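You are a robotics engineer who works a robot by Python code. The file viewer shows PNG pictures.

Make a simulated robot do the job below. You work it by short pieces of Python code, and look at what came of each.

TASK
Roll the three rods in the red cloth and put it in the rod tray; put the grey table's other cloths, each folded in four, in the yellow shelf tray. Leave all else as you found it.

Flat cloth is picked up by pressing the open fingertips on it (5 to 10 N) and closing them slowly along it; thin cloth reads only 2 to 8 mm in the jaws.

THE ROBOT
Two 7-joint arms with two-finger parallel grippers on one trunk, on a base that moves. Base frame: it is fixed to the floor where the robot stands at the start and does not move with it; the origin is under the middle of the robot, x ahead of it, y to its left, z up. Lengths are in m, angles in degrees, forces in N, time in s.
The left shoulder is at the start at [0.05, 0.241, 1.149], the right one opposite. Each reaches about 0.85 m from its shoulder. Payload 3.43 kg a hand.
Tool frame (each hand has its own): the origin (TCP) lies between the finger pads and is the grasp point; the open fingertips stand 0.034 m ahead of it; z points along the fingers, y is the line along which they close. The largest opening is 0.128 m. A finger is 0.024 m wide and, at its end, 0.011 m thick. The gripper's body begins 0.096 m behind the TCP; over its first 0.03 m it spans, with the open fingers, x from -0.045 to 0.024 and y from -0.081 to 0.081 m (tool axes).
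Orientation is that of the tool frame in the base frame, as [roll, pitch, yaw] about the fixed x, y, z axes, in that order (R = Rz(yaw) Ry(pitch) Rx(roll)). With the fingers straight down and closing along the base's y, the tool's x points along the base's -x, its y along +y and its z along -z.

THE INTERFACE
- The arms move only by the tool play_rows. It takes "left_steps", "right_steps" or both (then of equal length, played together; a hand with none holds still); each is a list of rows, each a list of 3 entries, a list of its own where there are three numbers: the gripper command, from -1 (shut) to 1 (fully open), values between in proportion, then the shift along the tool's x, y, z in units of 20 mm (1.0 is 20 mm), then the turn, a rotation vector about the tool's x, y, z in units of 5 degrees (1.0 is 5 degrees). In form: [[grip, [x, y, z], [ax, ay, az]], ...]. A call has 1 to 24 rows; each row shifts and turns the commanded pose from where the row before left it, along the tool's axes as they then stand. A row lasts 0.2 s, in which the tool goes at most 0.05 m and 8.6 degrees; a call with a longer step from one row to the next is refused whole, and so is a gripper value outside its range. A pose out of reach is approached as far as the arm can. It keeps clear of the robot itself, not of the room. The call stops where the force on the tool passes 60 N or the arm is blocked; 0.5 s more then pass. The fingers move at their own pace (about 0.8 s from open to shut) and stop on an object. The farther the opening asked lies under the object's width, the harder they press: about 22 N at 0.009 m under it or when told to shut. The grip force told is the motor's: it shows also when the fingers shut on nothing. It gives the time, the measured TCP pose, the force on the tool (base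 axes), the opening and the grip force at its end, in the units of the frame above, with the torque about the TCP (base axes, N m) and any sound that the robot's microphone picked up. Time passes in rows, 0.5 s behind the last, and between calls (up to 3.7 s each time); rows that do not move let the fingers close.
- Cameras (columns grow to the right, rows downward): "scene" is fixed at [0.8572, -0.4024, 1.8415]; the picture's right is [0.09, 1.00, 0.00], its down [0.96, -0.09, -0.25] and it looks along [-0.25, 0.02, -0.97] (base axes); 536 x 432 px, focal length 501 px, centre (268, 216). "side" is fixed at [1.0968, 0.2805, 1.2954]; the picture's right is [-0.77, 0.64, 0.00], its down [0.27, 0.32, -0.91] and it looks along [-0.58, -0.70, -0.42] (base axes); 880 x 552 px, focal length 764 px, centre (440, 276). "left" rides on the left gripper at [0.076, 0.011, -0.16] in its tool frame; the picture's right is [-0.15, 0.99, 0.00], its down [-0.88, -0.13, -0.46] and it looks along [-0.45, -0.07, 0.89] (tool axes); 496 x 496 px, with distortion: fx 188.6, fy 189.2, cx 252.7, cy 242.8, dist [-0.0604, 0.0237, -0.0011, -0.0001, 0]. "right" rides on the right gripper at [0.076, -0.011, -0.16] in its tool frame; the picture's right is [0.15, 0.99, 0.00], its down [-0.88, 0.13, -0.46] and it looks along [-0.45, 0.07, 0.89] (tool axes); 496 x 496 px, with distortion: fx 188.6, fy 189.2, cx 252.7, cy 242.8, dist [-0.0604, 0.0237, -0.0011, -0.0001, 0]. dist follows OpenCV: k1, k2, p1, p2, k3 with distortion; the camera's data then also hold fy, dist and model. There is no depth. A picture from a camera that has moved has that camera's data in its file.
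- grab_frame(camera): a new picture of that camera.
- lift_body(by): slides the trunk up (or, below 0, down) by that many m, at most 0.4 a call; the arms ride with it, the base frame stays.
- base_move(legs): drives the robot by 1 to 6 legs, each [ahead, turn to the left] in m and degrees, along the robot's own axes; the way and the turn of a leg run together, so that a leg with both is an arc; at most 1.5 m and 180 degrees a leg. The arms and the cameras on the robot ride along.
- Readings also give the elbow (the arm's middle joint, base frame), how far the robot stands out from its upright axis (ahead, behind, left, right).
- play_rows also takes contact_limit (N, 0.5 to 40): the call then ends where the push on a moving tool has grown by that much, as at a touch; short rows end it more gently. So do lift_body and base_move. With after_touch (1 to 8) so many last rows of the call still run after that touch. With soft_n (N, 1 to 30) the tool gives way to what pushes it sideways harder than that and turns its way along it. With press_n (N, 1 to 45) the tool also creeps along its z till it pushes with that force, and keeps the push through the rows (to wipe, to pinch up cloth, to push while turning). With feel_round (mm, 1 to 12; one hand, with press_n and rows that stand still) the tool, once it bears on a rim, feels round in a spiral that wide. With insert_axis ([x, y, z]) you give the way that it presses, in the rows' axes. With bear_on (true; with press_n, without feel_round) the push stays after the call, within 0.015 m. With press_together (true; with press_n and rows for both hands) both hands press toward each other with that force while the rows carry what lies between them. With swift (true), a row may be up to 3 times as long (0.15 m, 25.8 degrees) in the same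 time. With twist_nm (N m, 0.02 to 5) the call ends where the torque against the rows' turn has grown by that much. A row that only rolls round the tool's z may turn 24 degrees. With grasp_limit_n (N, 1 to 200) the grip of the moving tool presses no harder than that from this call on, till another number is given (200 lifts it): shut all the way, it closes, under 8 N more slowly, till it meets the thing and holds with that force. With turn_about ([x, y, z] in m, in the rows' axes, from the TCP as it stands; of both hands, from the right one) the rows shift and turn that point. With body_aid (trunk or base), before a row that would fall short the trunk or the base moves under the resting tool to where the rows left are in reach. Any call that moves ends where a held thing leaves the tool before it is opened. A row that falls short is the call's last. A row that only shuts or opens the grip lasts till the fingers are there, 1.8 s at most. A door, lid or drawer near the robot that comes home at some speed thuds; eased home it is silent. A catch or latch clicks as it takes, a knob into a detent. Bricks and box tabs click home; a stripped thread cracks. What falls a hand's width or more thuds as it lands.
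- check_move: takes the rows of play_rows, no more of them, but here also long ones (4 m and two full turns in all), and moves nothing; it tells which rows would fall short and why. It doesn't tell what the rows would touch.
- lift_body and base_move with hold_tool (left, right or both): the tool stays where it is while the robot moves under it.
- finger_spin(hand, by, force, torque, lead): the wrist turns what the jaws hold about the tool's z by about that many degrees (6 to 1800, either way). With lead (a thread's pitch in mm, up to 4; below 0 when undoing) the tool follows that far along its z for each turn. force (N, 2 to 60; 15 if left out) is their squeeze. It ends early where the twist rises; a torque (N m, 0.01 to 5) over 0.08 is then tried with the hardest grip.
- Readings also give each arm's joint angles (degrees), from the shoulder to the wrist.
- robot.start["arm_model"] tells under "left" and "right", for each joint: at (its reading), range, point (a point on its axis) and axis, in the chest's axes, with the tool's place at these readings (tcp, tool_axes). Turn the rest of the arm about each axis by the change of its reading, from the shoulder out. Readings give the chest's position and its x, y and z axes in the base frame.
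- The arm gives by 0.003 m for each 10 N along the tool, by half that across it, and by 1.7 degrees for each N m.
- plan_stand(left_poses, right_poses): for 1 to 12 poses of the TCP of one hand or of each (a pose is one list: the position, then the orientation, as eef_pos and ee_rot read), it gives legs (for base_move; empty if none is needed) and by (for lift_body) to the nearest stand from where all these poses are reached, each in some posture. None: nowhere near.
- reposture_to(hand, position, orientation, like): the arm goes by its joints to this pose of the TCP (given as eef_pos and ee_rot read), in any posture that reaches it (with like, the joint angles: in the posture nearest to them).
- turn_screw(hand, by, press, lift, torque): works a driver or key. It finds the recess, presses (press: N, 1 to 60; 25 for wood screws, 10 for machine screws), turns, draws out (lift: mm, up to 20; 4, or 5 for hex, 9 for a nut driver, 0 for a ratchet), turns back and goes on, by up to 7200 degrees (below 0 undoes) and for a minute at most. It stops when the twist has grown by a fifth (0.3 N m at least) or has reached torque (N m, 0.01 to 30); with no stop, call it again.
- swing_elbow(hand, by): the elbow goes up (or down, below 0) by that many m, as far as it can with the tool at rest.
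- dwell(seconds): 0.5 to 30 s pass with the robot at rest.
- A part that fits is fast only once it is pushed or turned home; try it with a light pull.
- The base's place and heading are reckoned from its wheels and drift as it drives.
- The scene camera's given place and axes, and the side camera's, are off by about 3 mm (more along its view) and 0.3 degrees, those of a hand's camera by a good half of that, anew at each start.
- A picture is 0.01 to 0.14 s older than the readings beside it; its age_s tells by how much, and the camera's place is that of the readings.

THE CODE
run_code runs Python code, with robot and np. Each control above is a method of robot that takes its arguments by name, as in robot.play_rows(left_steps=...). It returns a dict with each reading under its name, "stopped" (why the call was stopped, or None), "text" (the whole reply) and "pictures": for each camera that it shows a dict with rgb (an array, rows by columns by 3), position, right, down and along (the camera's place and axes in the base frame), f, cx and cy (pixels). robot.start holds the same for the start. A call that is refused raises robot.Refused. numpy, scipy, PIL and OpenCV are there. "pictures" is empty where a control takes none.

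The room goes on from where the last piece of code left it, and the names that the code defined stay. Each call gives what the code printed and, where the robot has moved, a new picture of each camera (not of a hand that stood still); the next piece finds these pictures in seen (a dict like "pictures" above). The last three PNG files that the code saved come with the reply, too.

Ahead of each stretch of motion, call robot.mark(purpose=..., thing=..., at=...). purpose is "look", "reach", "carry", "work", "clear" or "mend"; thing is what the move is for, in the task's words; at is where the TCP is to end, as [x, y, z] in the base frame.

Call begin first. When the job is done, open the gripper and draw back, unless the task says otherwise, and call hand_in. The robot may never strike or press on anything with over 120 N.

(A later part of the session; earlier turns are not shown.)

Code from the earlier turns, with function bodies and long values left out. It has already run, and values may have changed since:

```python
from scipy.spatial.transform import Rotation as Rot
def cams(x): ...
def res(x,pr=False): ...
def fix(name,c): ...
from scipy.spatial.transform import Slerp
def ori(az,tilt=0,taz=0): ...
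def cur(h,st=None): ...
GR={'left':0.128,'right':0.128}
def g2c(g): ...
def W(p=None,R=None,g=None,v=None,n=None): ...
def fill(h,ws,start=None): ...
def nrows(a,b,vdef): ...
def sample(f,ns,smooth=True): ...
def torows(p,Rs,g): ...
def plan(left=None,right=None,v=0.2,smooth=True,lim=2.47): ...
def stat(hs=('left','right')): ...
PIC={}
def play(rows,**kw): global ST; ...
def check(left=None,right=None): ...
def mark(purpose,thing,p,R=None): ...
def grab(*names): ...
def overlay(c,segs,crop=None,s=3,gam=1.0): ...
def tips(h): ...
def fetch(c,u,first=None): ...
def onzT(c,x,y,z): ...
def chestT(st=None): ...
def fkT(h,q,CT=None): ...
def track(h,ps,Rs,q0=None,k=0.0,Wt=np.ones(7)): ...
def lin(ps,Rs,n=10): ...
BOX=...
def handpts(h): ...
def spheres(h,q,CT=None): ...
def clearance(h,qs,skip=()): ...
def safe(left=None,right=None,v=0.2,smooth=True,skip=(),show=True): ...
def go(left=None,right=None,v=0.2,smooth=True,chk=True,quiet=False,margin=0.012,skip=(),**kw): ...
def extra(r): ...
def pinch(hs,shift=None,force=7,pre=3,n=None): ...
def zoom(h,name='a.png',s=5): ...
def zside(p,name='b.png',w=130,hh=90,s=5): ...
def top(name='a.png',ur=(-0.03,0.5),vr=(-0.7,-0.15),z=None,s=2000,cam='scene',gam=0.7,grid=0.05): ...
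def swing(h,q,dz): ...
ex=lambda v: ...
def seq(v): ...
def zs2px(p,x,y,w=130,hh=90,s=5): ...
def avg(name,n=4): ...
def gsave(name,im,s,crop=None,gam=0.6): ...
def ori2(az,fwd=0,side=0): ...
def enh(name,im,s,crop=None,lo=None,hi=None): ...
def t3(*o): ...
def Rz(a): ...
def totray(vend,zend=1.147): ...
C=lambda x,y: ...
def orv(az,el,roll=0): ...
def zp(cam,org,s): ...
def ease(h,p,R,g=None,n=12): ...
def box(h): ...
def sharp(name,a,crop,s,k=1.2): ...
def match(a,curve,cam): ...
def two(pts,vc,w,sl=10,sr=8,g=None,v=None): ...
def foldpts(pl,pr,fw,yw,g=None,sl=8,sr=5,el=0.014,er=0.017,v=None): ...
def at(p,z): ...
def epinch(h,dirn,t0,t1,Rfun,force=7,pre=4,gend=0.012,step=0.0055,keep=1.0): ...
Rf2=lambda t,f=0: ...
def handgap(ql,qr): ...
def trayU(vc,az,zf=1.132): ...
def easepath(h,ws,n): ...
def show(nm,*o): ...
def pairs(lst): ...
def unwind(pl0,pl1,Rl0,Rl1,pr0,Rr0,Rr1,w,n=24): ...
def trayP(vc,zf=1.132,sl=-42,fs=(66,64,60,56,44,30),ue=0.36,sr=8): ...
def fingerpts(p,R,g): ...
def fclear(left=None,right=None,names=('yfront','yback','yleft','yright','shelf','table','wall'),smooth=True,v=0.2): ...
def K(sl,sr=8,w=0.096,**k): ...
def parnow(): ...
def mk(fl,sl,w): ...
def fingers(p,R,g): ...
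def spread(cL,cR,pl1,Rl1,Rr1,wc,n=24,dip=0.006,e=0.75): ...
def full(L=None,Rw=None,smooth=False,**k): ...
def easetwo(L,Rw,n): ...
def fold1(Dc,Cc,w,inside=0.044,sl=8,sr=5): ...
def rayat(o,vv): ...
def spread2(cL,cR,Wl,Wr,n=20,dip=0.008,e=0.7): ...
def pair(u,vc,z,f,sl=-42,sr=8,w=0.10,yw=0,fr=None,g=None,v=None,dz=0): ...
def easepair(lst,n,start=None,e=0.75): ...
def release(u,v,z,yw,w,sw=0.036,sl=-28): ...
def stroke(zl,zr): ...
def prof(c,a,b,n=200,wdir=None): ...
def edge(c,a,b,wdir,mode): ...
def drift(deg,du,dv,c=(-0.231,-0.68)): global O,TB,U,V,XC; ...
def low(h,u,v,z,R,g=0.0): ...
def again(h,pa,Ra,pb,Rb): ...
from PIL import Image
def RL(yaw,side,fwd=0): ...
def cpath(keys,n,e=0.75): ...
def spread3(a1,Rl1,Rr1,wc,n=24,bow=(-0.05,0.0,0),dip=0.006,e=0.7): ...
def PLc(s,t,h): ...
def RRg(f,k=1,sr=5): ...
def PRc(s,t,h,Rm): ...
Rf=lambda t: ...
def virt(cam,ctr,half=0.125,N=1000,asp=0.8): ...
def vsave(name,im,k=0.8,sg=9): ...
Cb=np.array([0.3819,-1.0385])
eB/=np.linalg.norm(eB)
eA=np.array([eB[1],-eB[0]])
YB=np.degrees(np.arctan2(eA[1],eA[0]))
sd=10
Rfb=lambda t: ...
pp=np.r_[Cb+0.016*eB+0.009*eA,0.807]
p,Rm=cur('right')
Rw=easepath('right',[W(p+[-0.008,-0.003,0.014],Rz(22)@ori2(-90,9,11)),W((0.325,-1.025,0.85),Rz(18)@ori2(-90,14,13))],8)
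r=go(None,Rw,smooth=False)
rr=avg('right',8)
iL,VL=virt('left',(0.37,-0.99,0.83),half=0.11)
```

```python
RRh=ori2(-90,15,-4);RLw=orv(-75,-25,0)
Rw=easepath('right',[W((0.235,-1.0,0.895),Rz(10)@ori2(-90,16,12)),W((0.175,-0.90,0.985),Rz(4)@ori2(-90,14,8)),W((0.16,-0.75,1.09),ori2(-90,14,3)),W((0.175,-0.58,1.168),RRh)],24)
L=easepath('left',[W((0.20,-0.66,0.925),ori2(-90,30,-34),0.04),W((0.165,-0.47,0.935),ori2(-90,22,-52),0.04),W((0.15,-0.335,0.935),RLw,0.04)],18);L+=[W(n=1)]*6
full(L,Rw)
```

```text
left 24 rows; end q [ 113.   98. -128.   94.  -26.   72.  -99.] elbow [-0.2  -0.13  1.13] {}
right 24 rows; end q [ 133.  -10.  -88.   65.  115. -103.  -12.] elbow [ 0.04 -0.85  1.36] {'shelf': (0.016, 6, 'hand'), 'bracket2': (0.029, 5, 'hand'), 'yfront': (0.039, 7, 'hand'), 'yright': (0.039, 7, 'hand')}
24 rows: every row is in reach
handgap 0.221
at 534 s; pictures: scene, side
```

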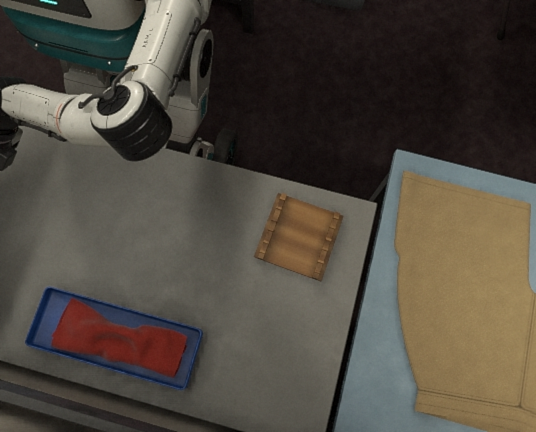

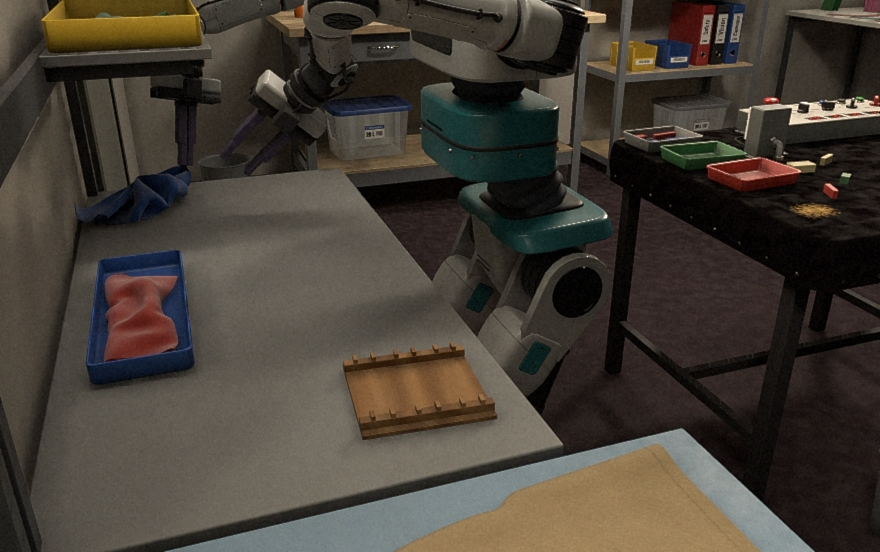

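```python
Rw=easepath('right',[W((0.225,-1.01,0.872),Rz(10)@ori2(-90,17,13)),W((0.168,-0.915,0.965),Rz(4)@ori2(-90,14,9)),W((0.158,-0.76,1.085),ori2(-90,14,3)),W((0.175,-0.58,1.168),RRh)],24)
full(L,Rw)
mark('carry','blue cloth',Rw[-1]['p'],RRh)
r=go(L,Rw,smooth=False,margin=0.02)
l=avg('left',4);a=avg('side');rr=avg('right');sc=avg('scene')
gsave('h.png',np.hstack([l,rr]),1.5,None,0.6)
gsave('s.png',a,3,(180,0,420,300),0.6)
gsave('sc.png',sc,6,(0,110,170,260),0.6)
```

```text
left 24 rows; end q [ 113.   98. -128.   94.  -26.   72.  -99.] elbow [-0.2  -0.13  1.13] {}
right 24 rows; end q [ 132.  -10.  -87.   65.  114. -103.  -12.] elbow [ 0.04 -0.85  1.35] {'shelf': (0.043, 7, 'hand'), 'bracket2': (0.043, 4, 'hand')}
24 rows: every row is in reach
handgap 0.221
left tip [ 0.1516 -0.3349  0.9352] z [ 0.23 -0.88 -0.42] x [ 0.1  -0.41  0.91] gap 0.0386 gf 0.1 F [-0.9 -0.4  1.7] q [100.5, 96.2, -117.9, 93.8, -23.4, 71.4, -101.3] elb [-0.2  -0.13  1.14]
right tip [ 0.1719 -0.5803  1.1668] z [ 0.26 -0.07 -0.96] x [-0.02 -1.    0.06] gap 0.0017 gf 22.1 F [-0.2  0.6 -0.6] q [137.3, -9.4, -94.0, 66.7, 121.8, -97.9, -13.7] elb [ 0.03 -0.85  1.37]
at 541 s; pictures: scene, right, left, side, h.png, s.png, sc.png
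```

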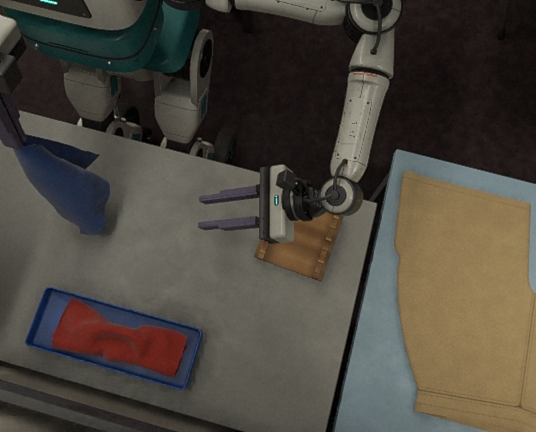

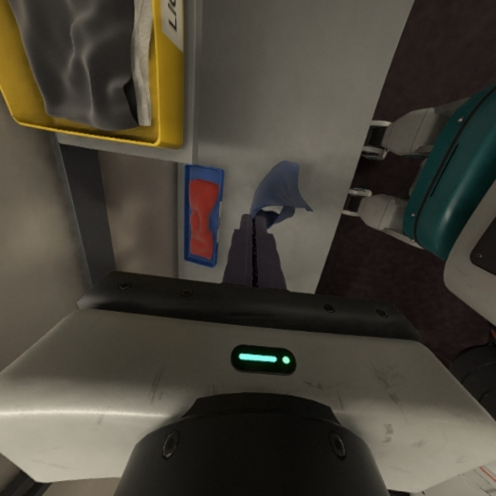

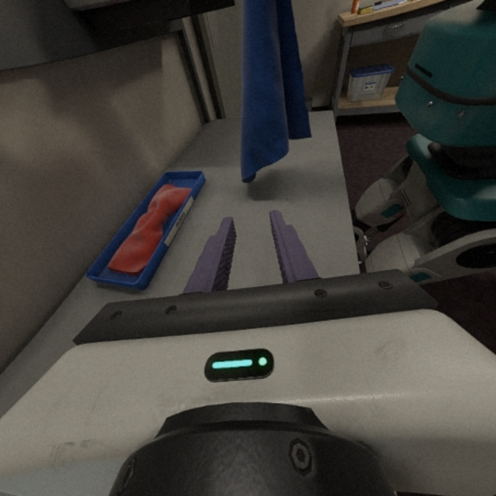

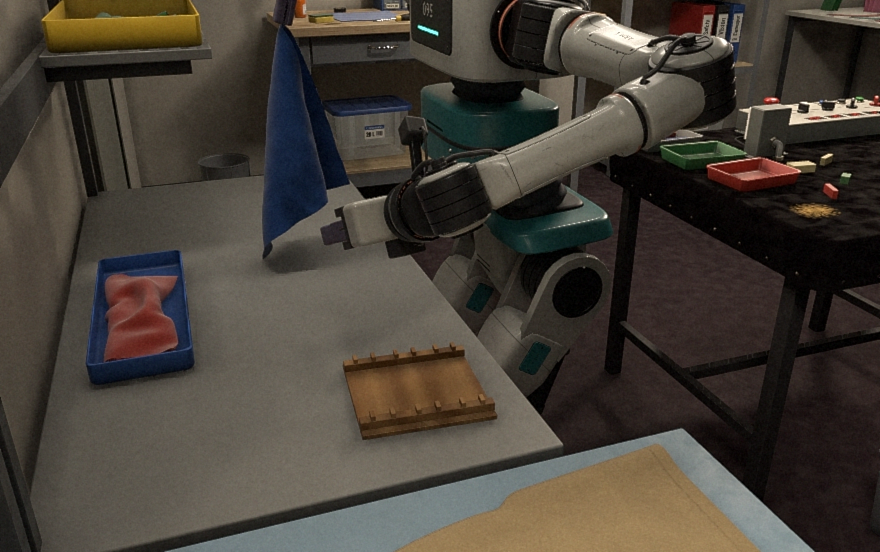

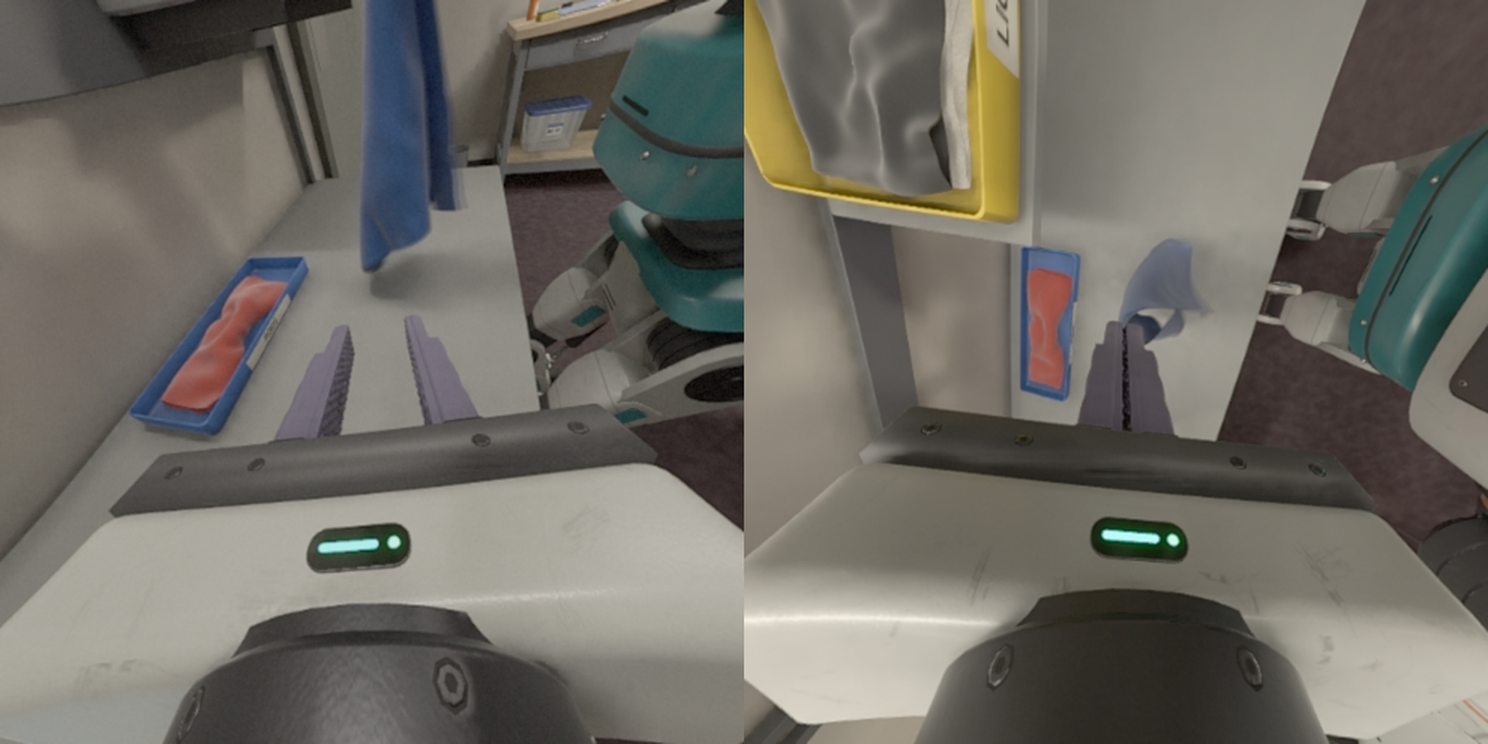

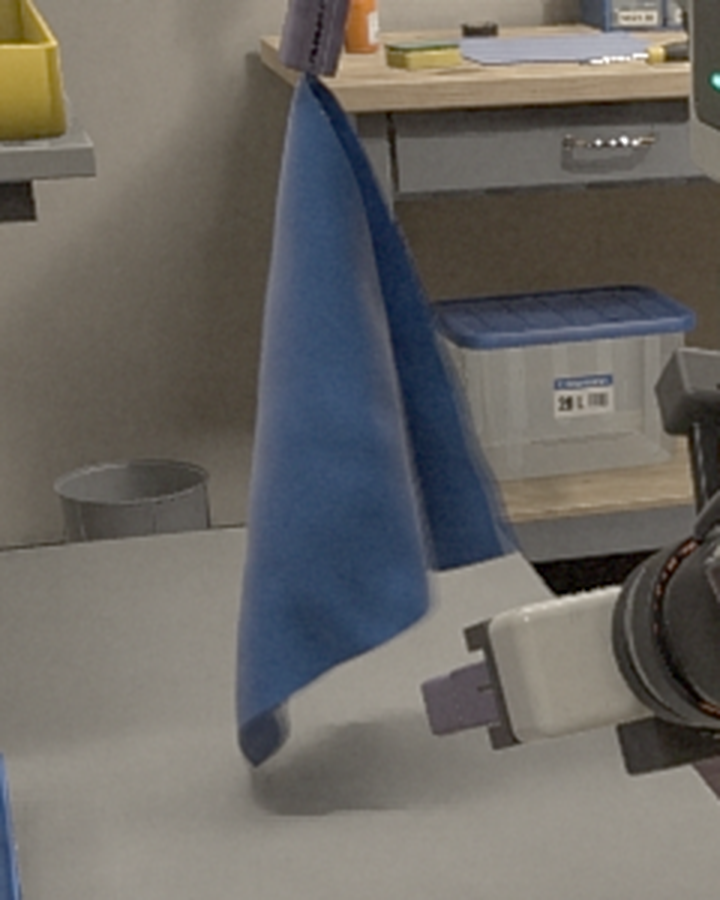

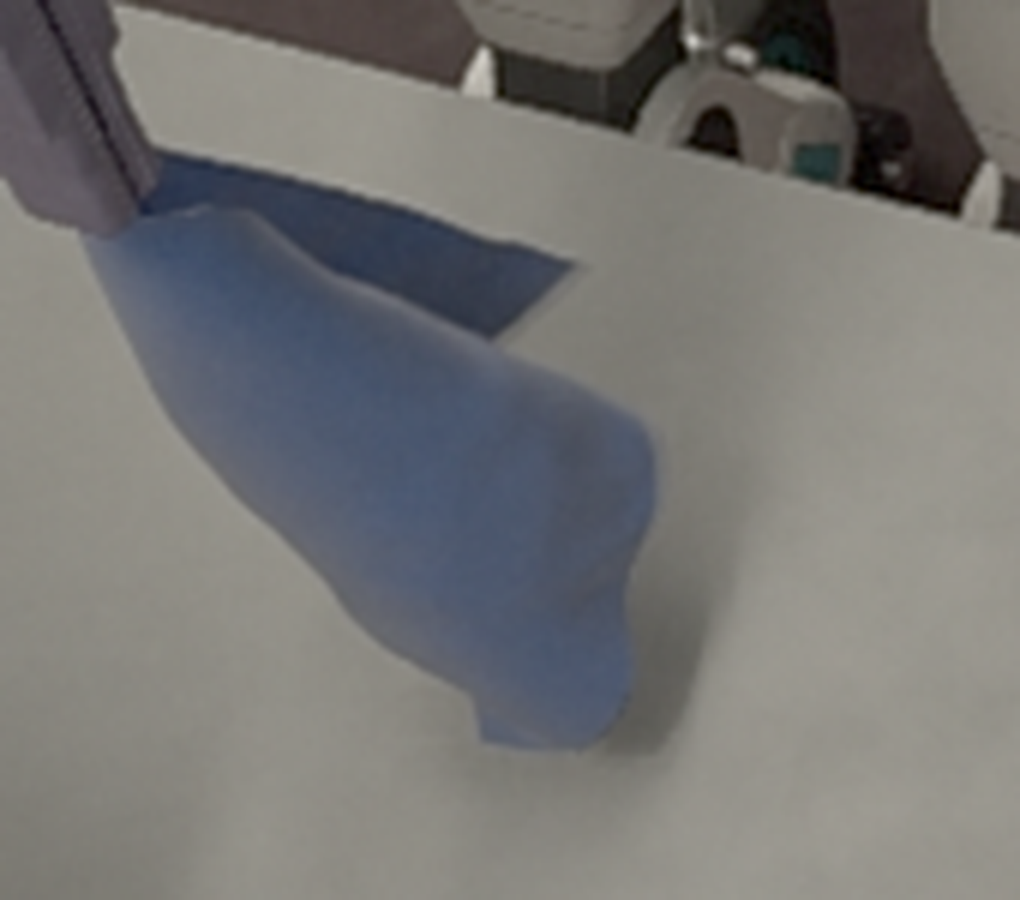

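```python
r=robot.dwell(seconds=1.5);ST=r;extra(r)
l=avg('left',6);a=avg('side',4);rr=avg('right',6);sc=avg('scene',4)
gsave('r.png',rr,11,(238,150,328,240),0.6)
gsave('l.png',l,5,(220,0,340,200),0.6)
gsave('s.png',a,6,(245,120,375,270),0.6)
```

```text
at 545 s; pictures: scene, side, r.png, l.png, s.png
```

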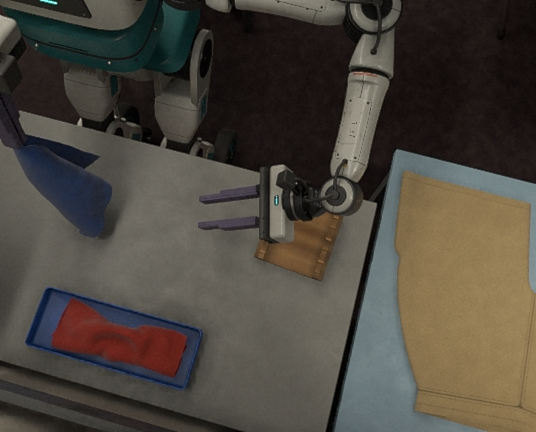

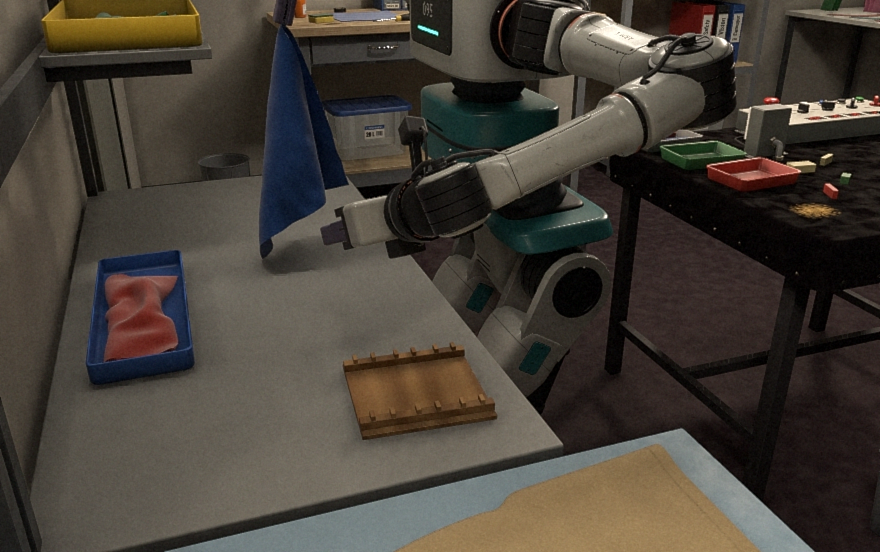

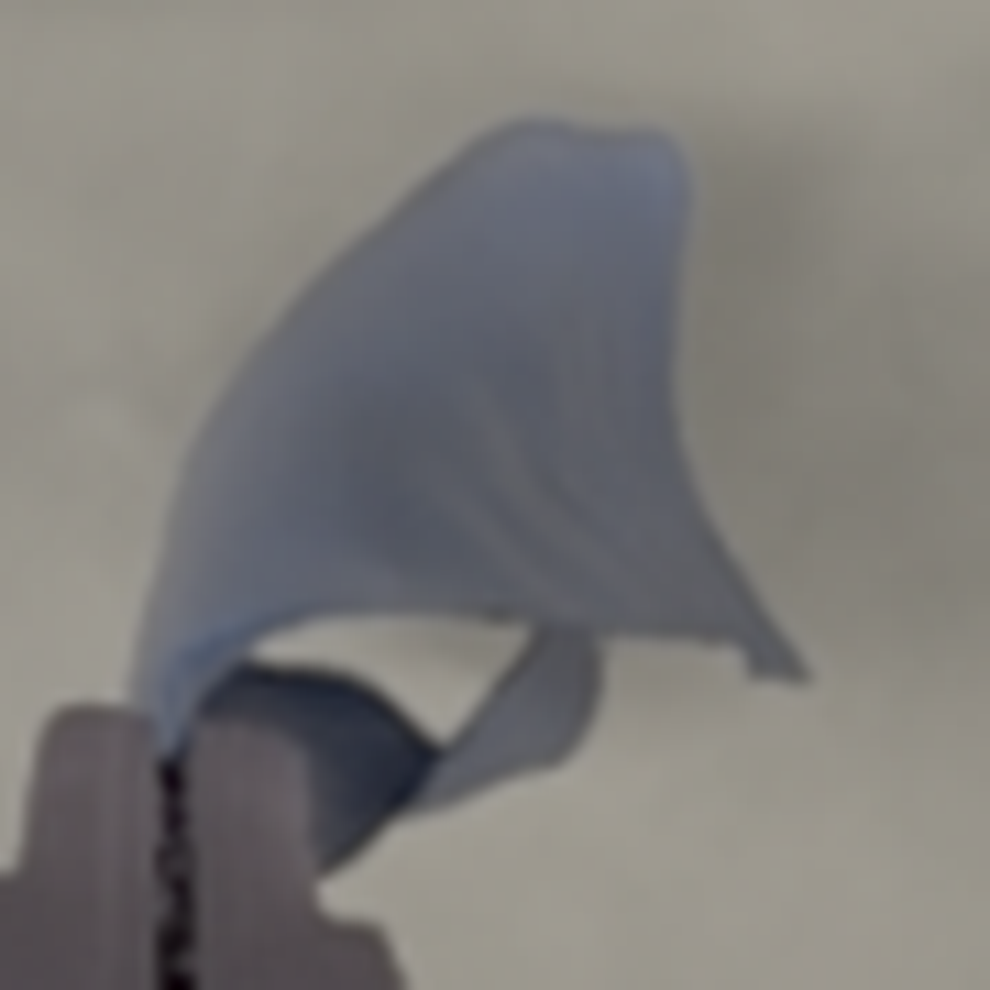

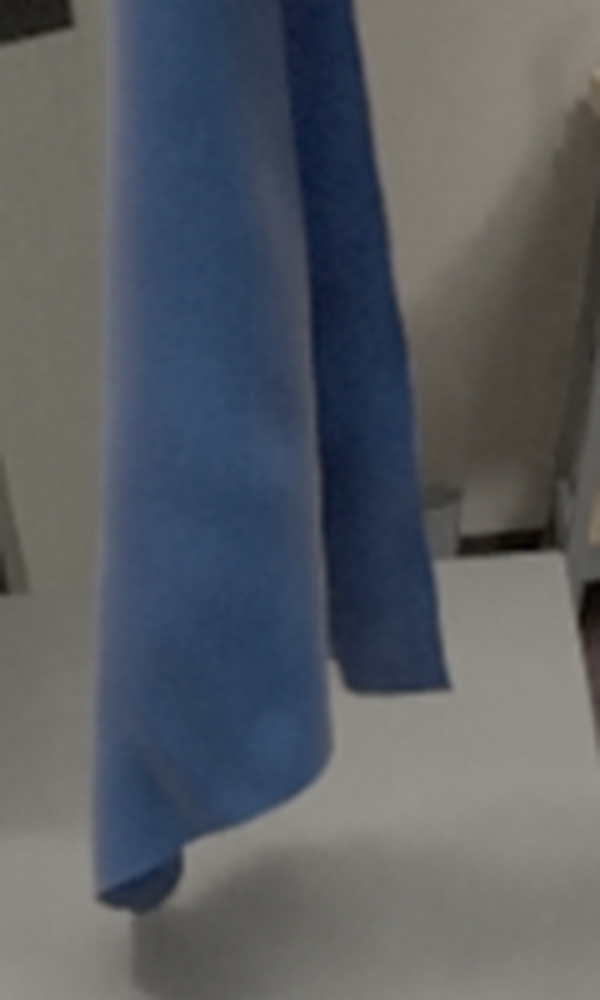

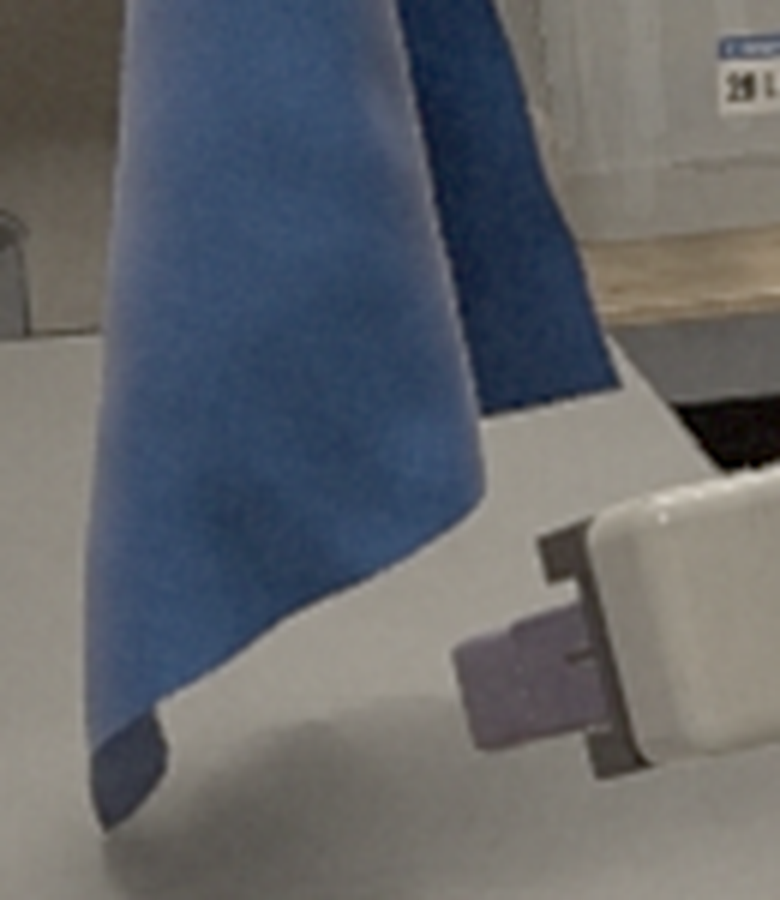

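```python
Rc=zp('right',(238,150),11);Lf=zp('left',(220,0),5);Sd=zp('side',(245,120),6)
print('A',t3(Rc(815,685),Lf(452,690),Sd(623,386)),t3(Lf(452,690),Sd(623,386)))
low_=[(815,685),(760,600),(690,490),(672,390),(690,190),(660,130)]
for q in [(400,692),(350,692)]: print('lower edge',match(Lf(*q),low_,Rc))
for q in [(550,400),(485,415)]: print('lower edge',match(Sd(*q),low_,Rc))
upe=[(815,685),(750,680),(735,645),(600,630),(400,612),(300,620),(230,660)]
for q in [(435,560),(412,380),(385,250),(355,20)]: print('upper edge',match(Lf(*q),upe,Rc))
print('foot',t3(Lf(140,912),Sd(106,833)))
print('B bend',t3(Lf(330,760),Sd(483,495)))
```

```text
A (array([ 0.0911, -0.5627,  0.92  ]), np.float64(0.001)) (array([ 0.0903, -0.5702,  0.9171]), np.float64(0.0001))
lower edge (array([ 0.109 , -0.5796,  0.913 ]), np.float64(0.0002), array([747., 580.]))
lower edge (array([ 0.1297, -0.6061,  0.902 ]), np.float64(0.0001), array([679., 426.]))
lower edge (array([ 0.1085, -0.5794,  0.9122]), np.float64(0.0003), array([747., 580.]))
lower edge (array([ 0.123 , -0.5927,  0.9056]), np.float64(0.0004), array([696., 500.]))
upper edge (array([ 0.0997, -0.5693,  0.9604]), np.float64(0.0001), array([785., 683.]))
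upper edge (array([ 0.1103, -0.5791,  1.0066]), np.float64(0.0001), array([745., 667.]))
upper edge (array([ 0.1198, -0.5869,  1.0349]), np.float64(0.0003), array([698., 641.]))
upper edge (array([ 0.1305, -0.5933,  1.0759]), np.float64(0.0), array([625., 633.]))
foot (array([ 0.234 , -0.6008,  0.7975]), np.float64(0.0014))
B bend (array([ 0.133 , -0.5556,  0.8978]), np.float64(0.0016))
at 545 s; pictures: none, as the robot has not moved
```

```python
RR2=ori(-132,10,-5);p2=np.array([0.20,-0.555,1.160])
Cp=p2+Rz(-42)@(np.array([0.0907,-0.565,0.919])-cur('right')[0]);print('predicted corner',Cp)
RLg=orv(-82,-20,0)
Rw=ease('right',p2,RR2,n=12)
L=ease('left',Cp+RLg@np.array([0.006,0,-0.07]),RLg,0.044,n=12)
full(L,Rw)
# later steps, for reach only
def RRb(yaw,side,fwd=0): return Rz(yaw)@ori2(-180,fwd,side)
for yaw,side in [(0,42),(-15,42),(15,42)]:
    Rs_=RRb(yaw,side)
    LL=[W(Cp+RLg@np.array([0.008,0,0.022]),RLg,n=3),W((0.13,-0.36,1.0),ori2(-90,5,-35),n=6),W((0.10,-0.30,1.085),ori2(-90,0,9),n=6),W((0.17,-0.30,1.0),ori2(-90,10,9),n=4),W((0.234,-0.30,0.928),ori2(-90,18,9),n=4),W((0.134,-0.30,0.818),ori2(-90,18,9),n=6)]
    RR=[W(p2,RR2,n=3),W((0.14,-0.57,1.13),Slerp([0,1],Rot.from_matrix([RR2,Rs_]))(0.5).as_matrix(),n=6),W((0.085,-0.565,1.10),Rs_,n=6),W((0.155,-0.565,0.99),Rs_,n=4),W((0.21,-0.565,0.915),Rs_,n=4),W((0.105,-0.565,0.818),Rs_,n=6)]
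    print(yaw,side);safe(L+LL,Rw+RR,smooth=False);check([L[-1]]+LL,[Rw[-1]]+RR)
```

```text
predicted corner [ 0.1499 -0.4892  0.9124]
left 12 rows; end q [  93.   91. -115.  104.  -18.   63. -104.] elbow [-0.17 -0.13  1.14] {}
right 12 rows; end q [ 132.  -15.  -94.   51.  121. -100.   20.] elbow [ 0.04 -0.82  1.34] {}
12 rows: right hand would fall short: row 7, 8, 9 (row 7: the arm would meet the robot's body; short by 0.005 m and 6.0 degrees; the last pose is in reach with the trunk moved by 0.05 m; with body_aid the robot looks for a place from which the rows are in reach)
handgap 0.234
0 42
left 41 rows; end q [  92.   87. -111.  136. -125.   74.  -32.] elbow [-0.15 -0.13  1.14] {}
right 41 rows; end q [  83.   25. -109.  116.   69.  -32.   98.] elbow [ 0.11 -1.03  1.11] {'shelf': (0.009, 34, 'hand'), 'bracket': (0.046, 34, 'hand'), 'yfront': (0.02, 34, 'hand'), 'yleft': (0.047, 34, 'hand')}
right hand would fall short: row 1, 2 (row 1: the arm would meet the robot's body; short by 0.015 m and 16.0 degrees; another posture of the arm reaches the last pose; with body_aid the robot looks for a place from which the rows are in reach)
-15 42
left 41 rows; end q [  92.   87. -111.  136. -125.   74.  -32.] elbow [-0.15 -0.13  1.14] {}
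right 41 rows; end q [  82.   23. -111.  123.   40.  -40.  136.] elbow [ 0.11 -1.02  1.11] {'shelf': (0.052, 34, 'hand')}
right hand would fall short: row 1, 2 (row 1: the arm would meet the robot's body; short by 0.015 m and 16.0 degrees; another posture of the arm reaches the last pose; with body_aid the robot looks for a place from which the rows are in reach)
15 42
left 41 rows; end q [  92.   87. -111.  136. -125.   74.  -32.] elbow [-0.15 -0.13  1.14] {}
right 41 rows; end q [  77.   25. -100.  106.   96.  -41.   58.] elbow [ 0.1  -1.03  1.08] {'shelf': (-0.038, 34, 'hand'), 'bracket': (0.015, 34, 'hand'), 'yfront': (-0.026, 34, 'hand'), 'yleft': (0.031, 32, 'hand')}
right hand would fall short: row 1, 2 (row 1: the arm would meet the robot's body; short by 0.015 m and 16.0 degrees; another posture of the arm reaches the last pose; with body_aid the robot looks for a place from which the rows are in reach)
at 545 s; pictures: scene, side
```

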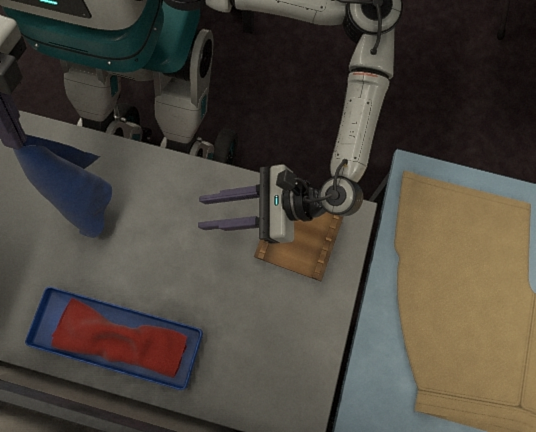

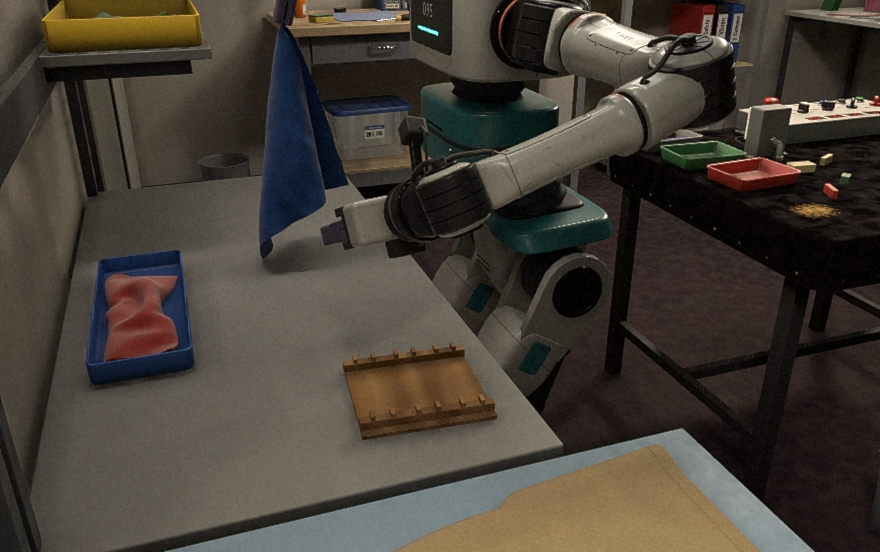

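```python
RR2=ori(-132,14,18);p2=np.array([0.19,-0.585,1.160])
Cp=p2+Rz(-42)@(np.array([0.0907,-0.565,0.919])-cur('right')[0]);print('predicted corner',Cp)
Rw=ease('right',p2,RR2,n=12)
L=ease('left',Cp+RLg@np.array([0.006,0,-0.075]),RLg,0.044,n=12)
full(L,Rw)
mark('reach','blue cloth',Cp,RLg)
r=go(L,Rw,smooth=False)
r=robot.dwell(seconds=1.0);ST=r;extra(r)
l=avg('left',4);a=avg('side',4);rr=avg('right',4);sc=avg('scene',4)
gsave('r.png',rr,6,(215,130,365,290),0.6)
gsave('l.png',l,4,(160,30,360,290),0.6)
gsave('sc.png',sc,6,(0,130,180,280),0.6)
```

```text
predicted corner [ 0.1399 -0.5192  0.9124]
left 12 rows; end q [  93.   92. -115.  110.  -20.   59. -102.] elbow [-0.18 -0.13  1.14] {}
right 12 rows; end q [133.  -2. -93.  72. 121. -91.  28.] elbow [ 0.05 -0.89  1.36] {}
12 rows: every row is in reach
handgap 0.234
left tip [ 0.1308 -0.4514  0.9432] z [ 0.13 -0.93 -0.35] x [ 0.05 -0.35  0.94] gap 0.0445 gf 0.0 F [1.6 0.3 2. ] q [96.4, 92.2, -117.9, 110.2, -20.2, 58.6, -101.7] elb [-0.18 -0.13  1.14]
right tip [ 0.1902 -0.585   1.1598] z [ 0.23  0.07 -0.97] x [-0.64 -0.74 -0.2 ] gap 0.0017 gf 22.3 F [ 1.1 -0.6 -1.1] q [138.2, -2.8, -99.7, 71.7, 127.9, -87.5, 24.3] elb [ 0.03 -0.88  1.38]
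at 549 s; pictures: scene, right, left, side, r.png, l.png, sc.png
```

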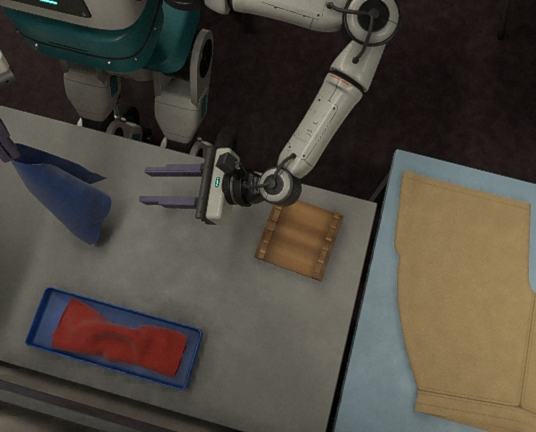

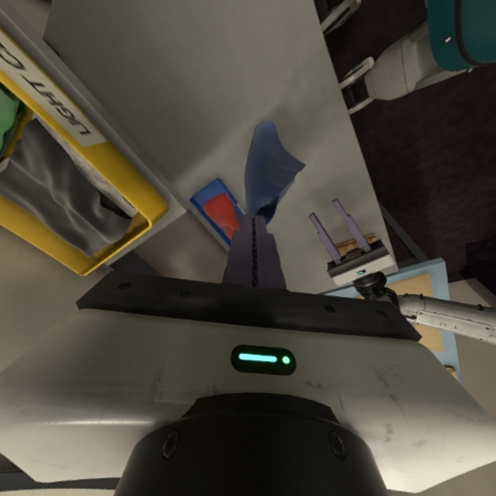

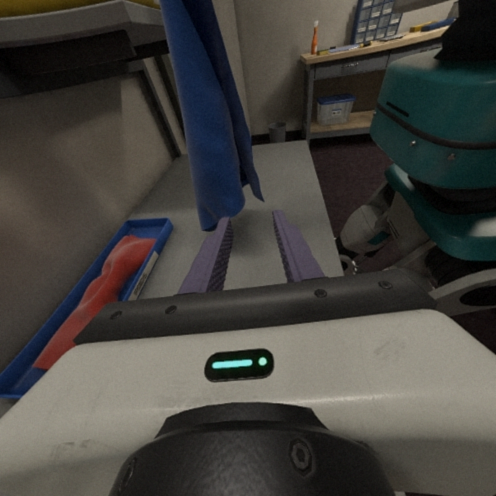

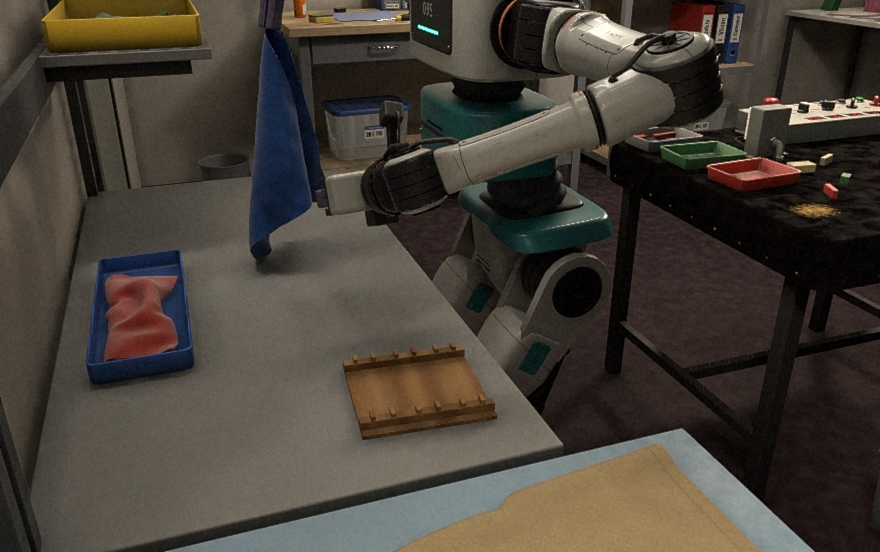

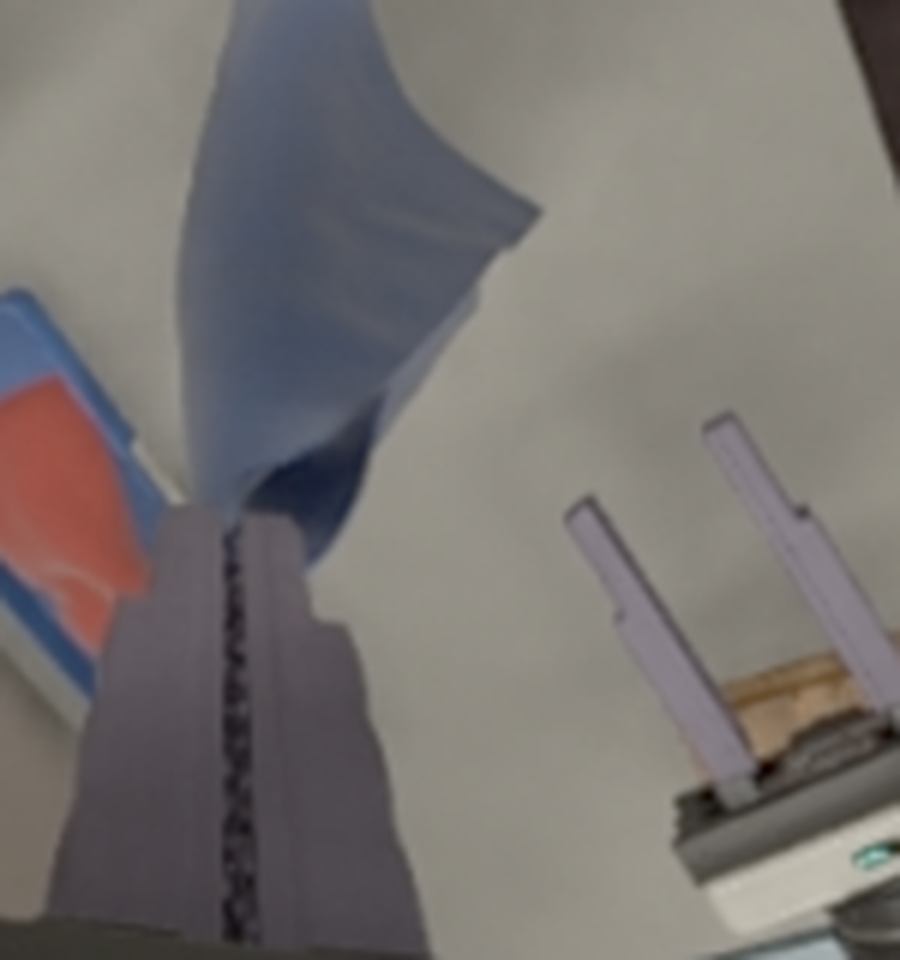

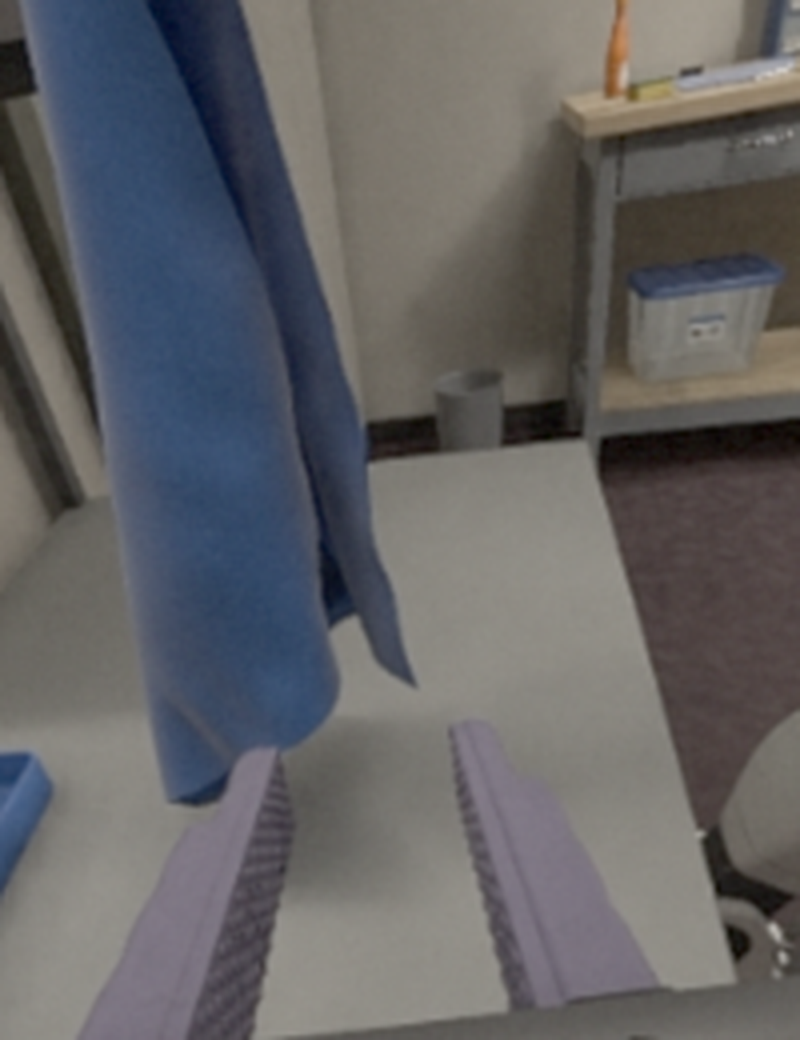

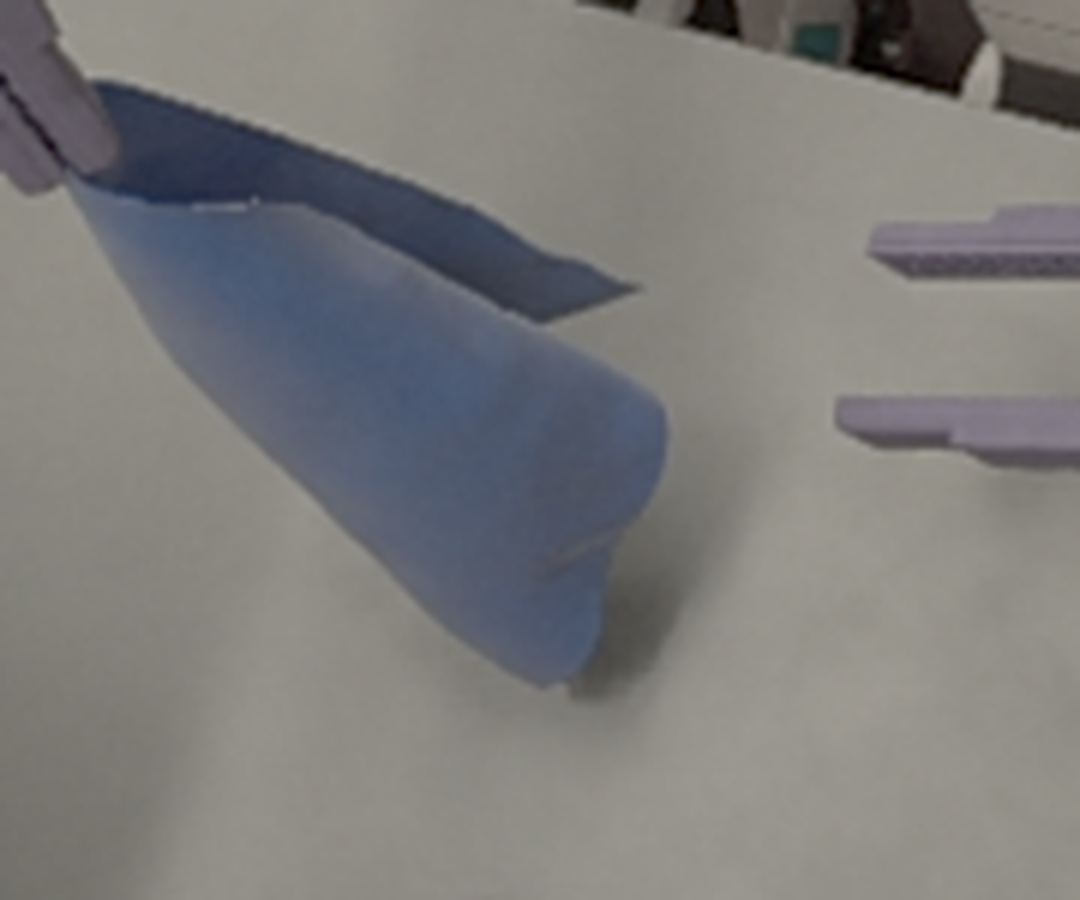

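```python
Rc=zp('right',(215,130),6);Lf=zp('left',(160,30),4);Sc=zp('scene',(0,130),6)
pl,Rl=cur('left')
A,e=t3(Rc(543,210),Lf(417,690));print(A,e,Rl.T@(A-pl));A3,e=t3(Rc(543,210),Lf(417,690),Sc(645,288));print(A3,e,Rl.T@(A3-pl))
low_=[(543,210),(480,172),(420,120),(385,60),(372,0)]
for q in [(385,668),(360,618)]: m=match(Lf(*q),low_,Rc);print('lower',m,Rl.T@(m[0]-pl))
upe=[(543,210),(515,245),(490,258),(440,325),(380,390),(300,445)]
for q in [(398,610),(375,540),(365,430),(325,310)]: m=match(Lf(*q),upe,Rc);print('upper',m,Rl.T@(m[0]-pl))
m=match(Sc(666,420),[(325,600),(340,690),(300,740)],Lf);print('B bend',m,Rl.T@(m[0]-pl))
```

```text
[ 0.1259 -0.5416  0.9038] 0.001 [-0.0061  0.0173  0.0971]
[ 0.126  -0.5407  0.9033] 0.0015 [-0.0069  0.0171  0.0964]
lower (array([ 0.1391, -0.5619,  0.9009]), np.float64(0.0001), array([486., 175.])) [-0.0012  0.007   0.1186]
lower (array([ 0.1504, -0.5912,  0.9073]), np.float64(0.0012), array([420., 120.])) [ 0.0154 -0.0002  0.145 ]
upper (array([ 0.129 , -0.5486,  0.9345]), np.float64(0.0003), array([535., 220.])) [0.0253 0.0152 0.0933]
upper (array([ 0.1348, -0.5525,  0.9598]), np.float64(0.0001), array([518., 242.])) [0.0506 0.01   0.0889]
upper (array([ 0.1341, -0.5617,  0.9925]), np.float64(0.0001), array([513., 246.])) [0.0844 0.0119 0.086 ]
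upper (array([ 0.1427, -0.5692,  1.0253]), np.float64(0.0002), array([476., 276.])) [0.1181 0.0045 0.0826]
B bend (array([ 0.1674, -0.5171,  0.9027]), np.float64(0.0005), array([300., 740.])) [-0.0136 -0.0273  0.08  ]
at 549 s; pictures: none, as the robot has not moved
```

```python
silL=[(300,430),(318,540),(328,630),(340,680),(335,715),(300,742)]
for q in [(480,292),(450,340),(410,392),(376,438)]: m=match(Rc(*q),silL,Lf);print('B side',m)
Ac=np.array([0.126,-0.541,0.9035])
RLg=orv(-66,-14,0)
pin=Ac-RLg@np.array([-0.009,-0.001,-0.021])
print(pin)
Image.fromarray(overlay(PIC['right'],fingers(pin,RLg,0.024)+fingers(pin,RLg,0.046),(235,120,345,240),8,0.6)).save('o.png')
Image.fromarray(overlay(PIC['left'],fingers(pin,RLg,0.024)+fingers(pin,RLg,0.046),(210,150,310,240),9,0.6)).save('o2.png')
L=easepath('left',[W(pin-0.05*RLg[:,2],RLg,0.026),W(pin-0.003*RLg[:,2],RLg,0.024)],10)
full(L)
```

```text
B side (array([ 0.1532, -0.5417,  0.952 ]), np.float64(0.0), array([323., 581.]))
B side (array([ 0.1569, -0.5493,  0.9996]), np.float64(0.0043), array([300., 430.]))
B side (array([ 0.1648, -0.5443,  1.0034]), np.float64(0.0135), array([300., 430.]))
B side (array([ 0.1716, -0.5398,  1.0077]), np.float64(0.0217), array([300., 430.]))
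[ 0.1343 -0.562   0.9072]
left 10 rows; end q [  89.   85. -131.  129.   22.   21. -147.] elbow [-0.14 -0.13  1.14] {}
10 rows: every row is in reach
at 549 s; pictures: scene, side, o.png, o2.png
```

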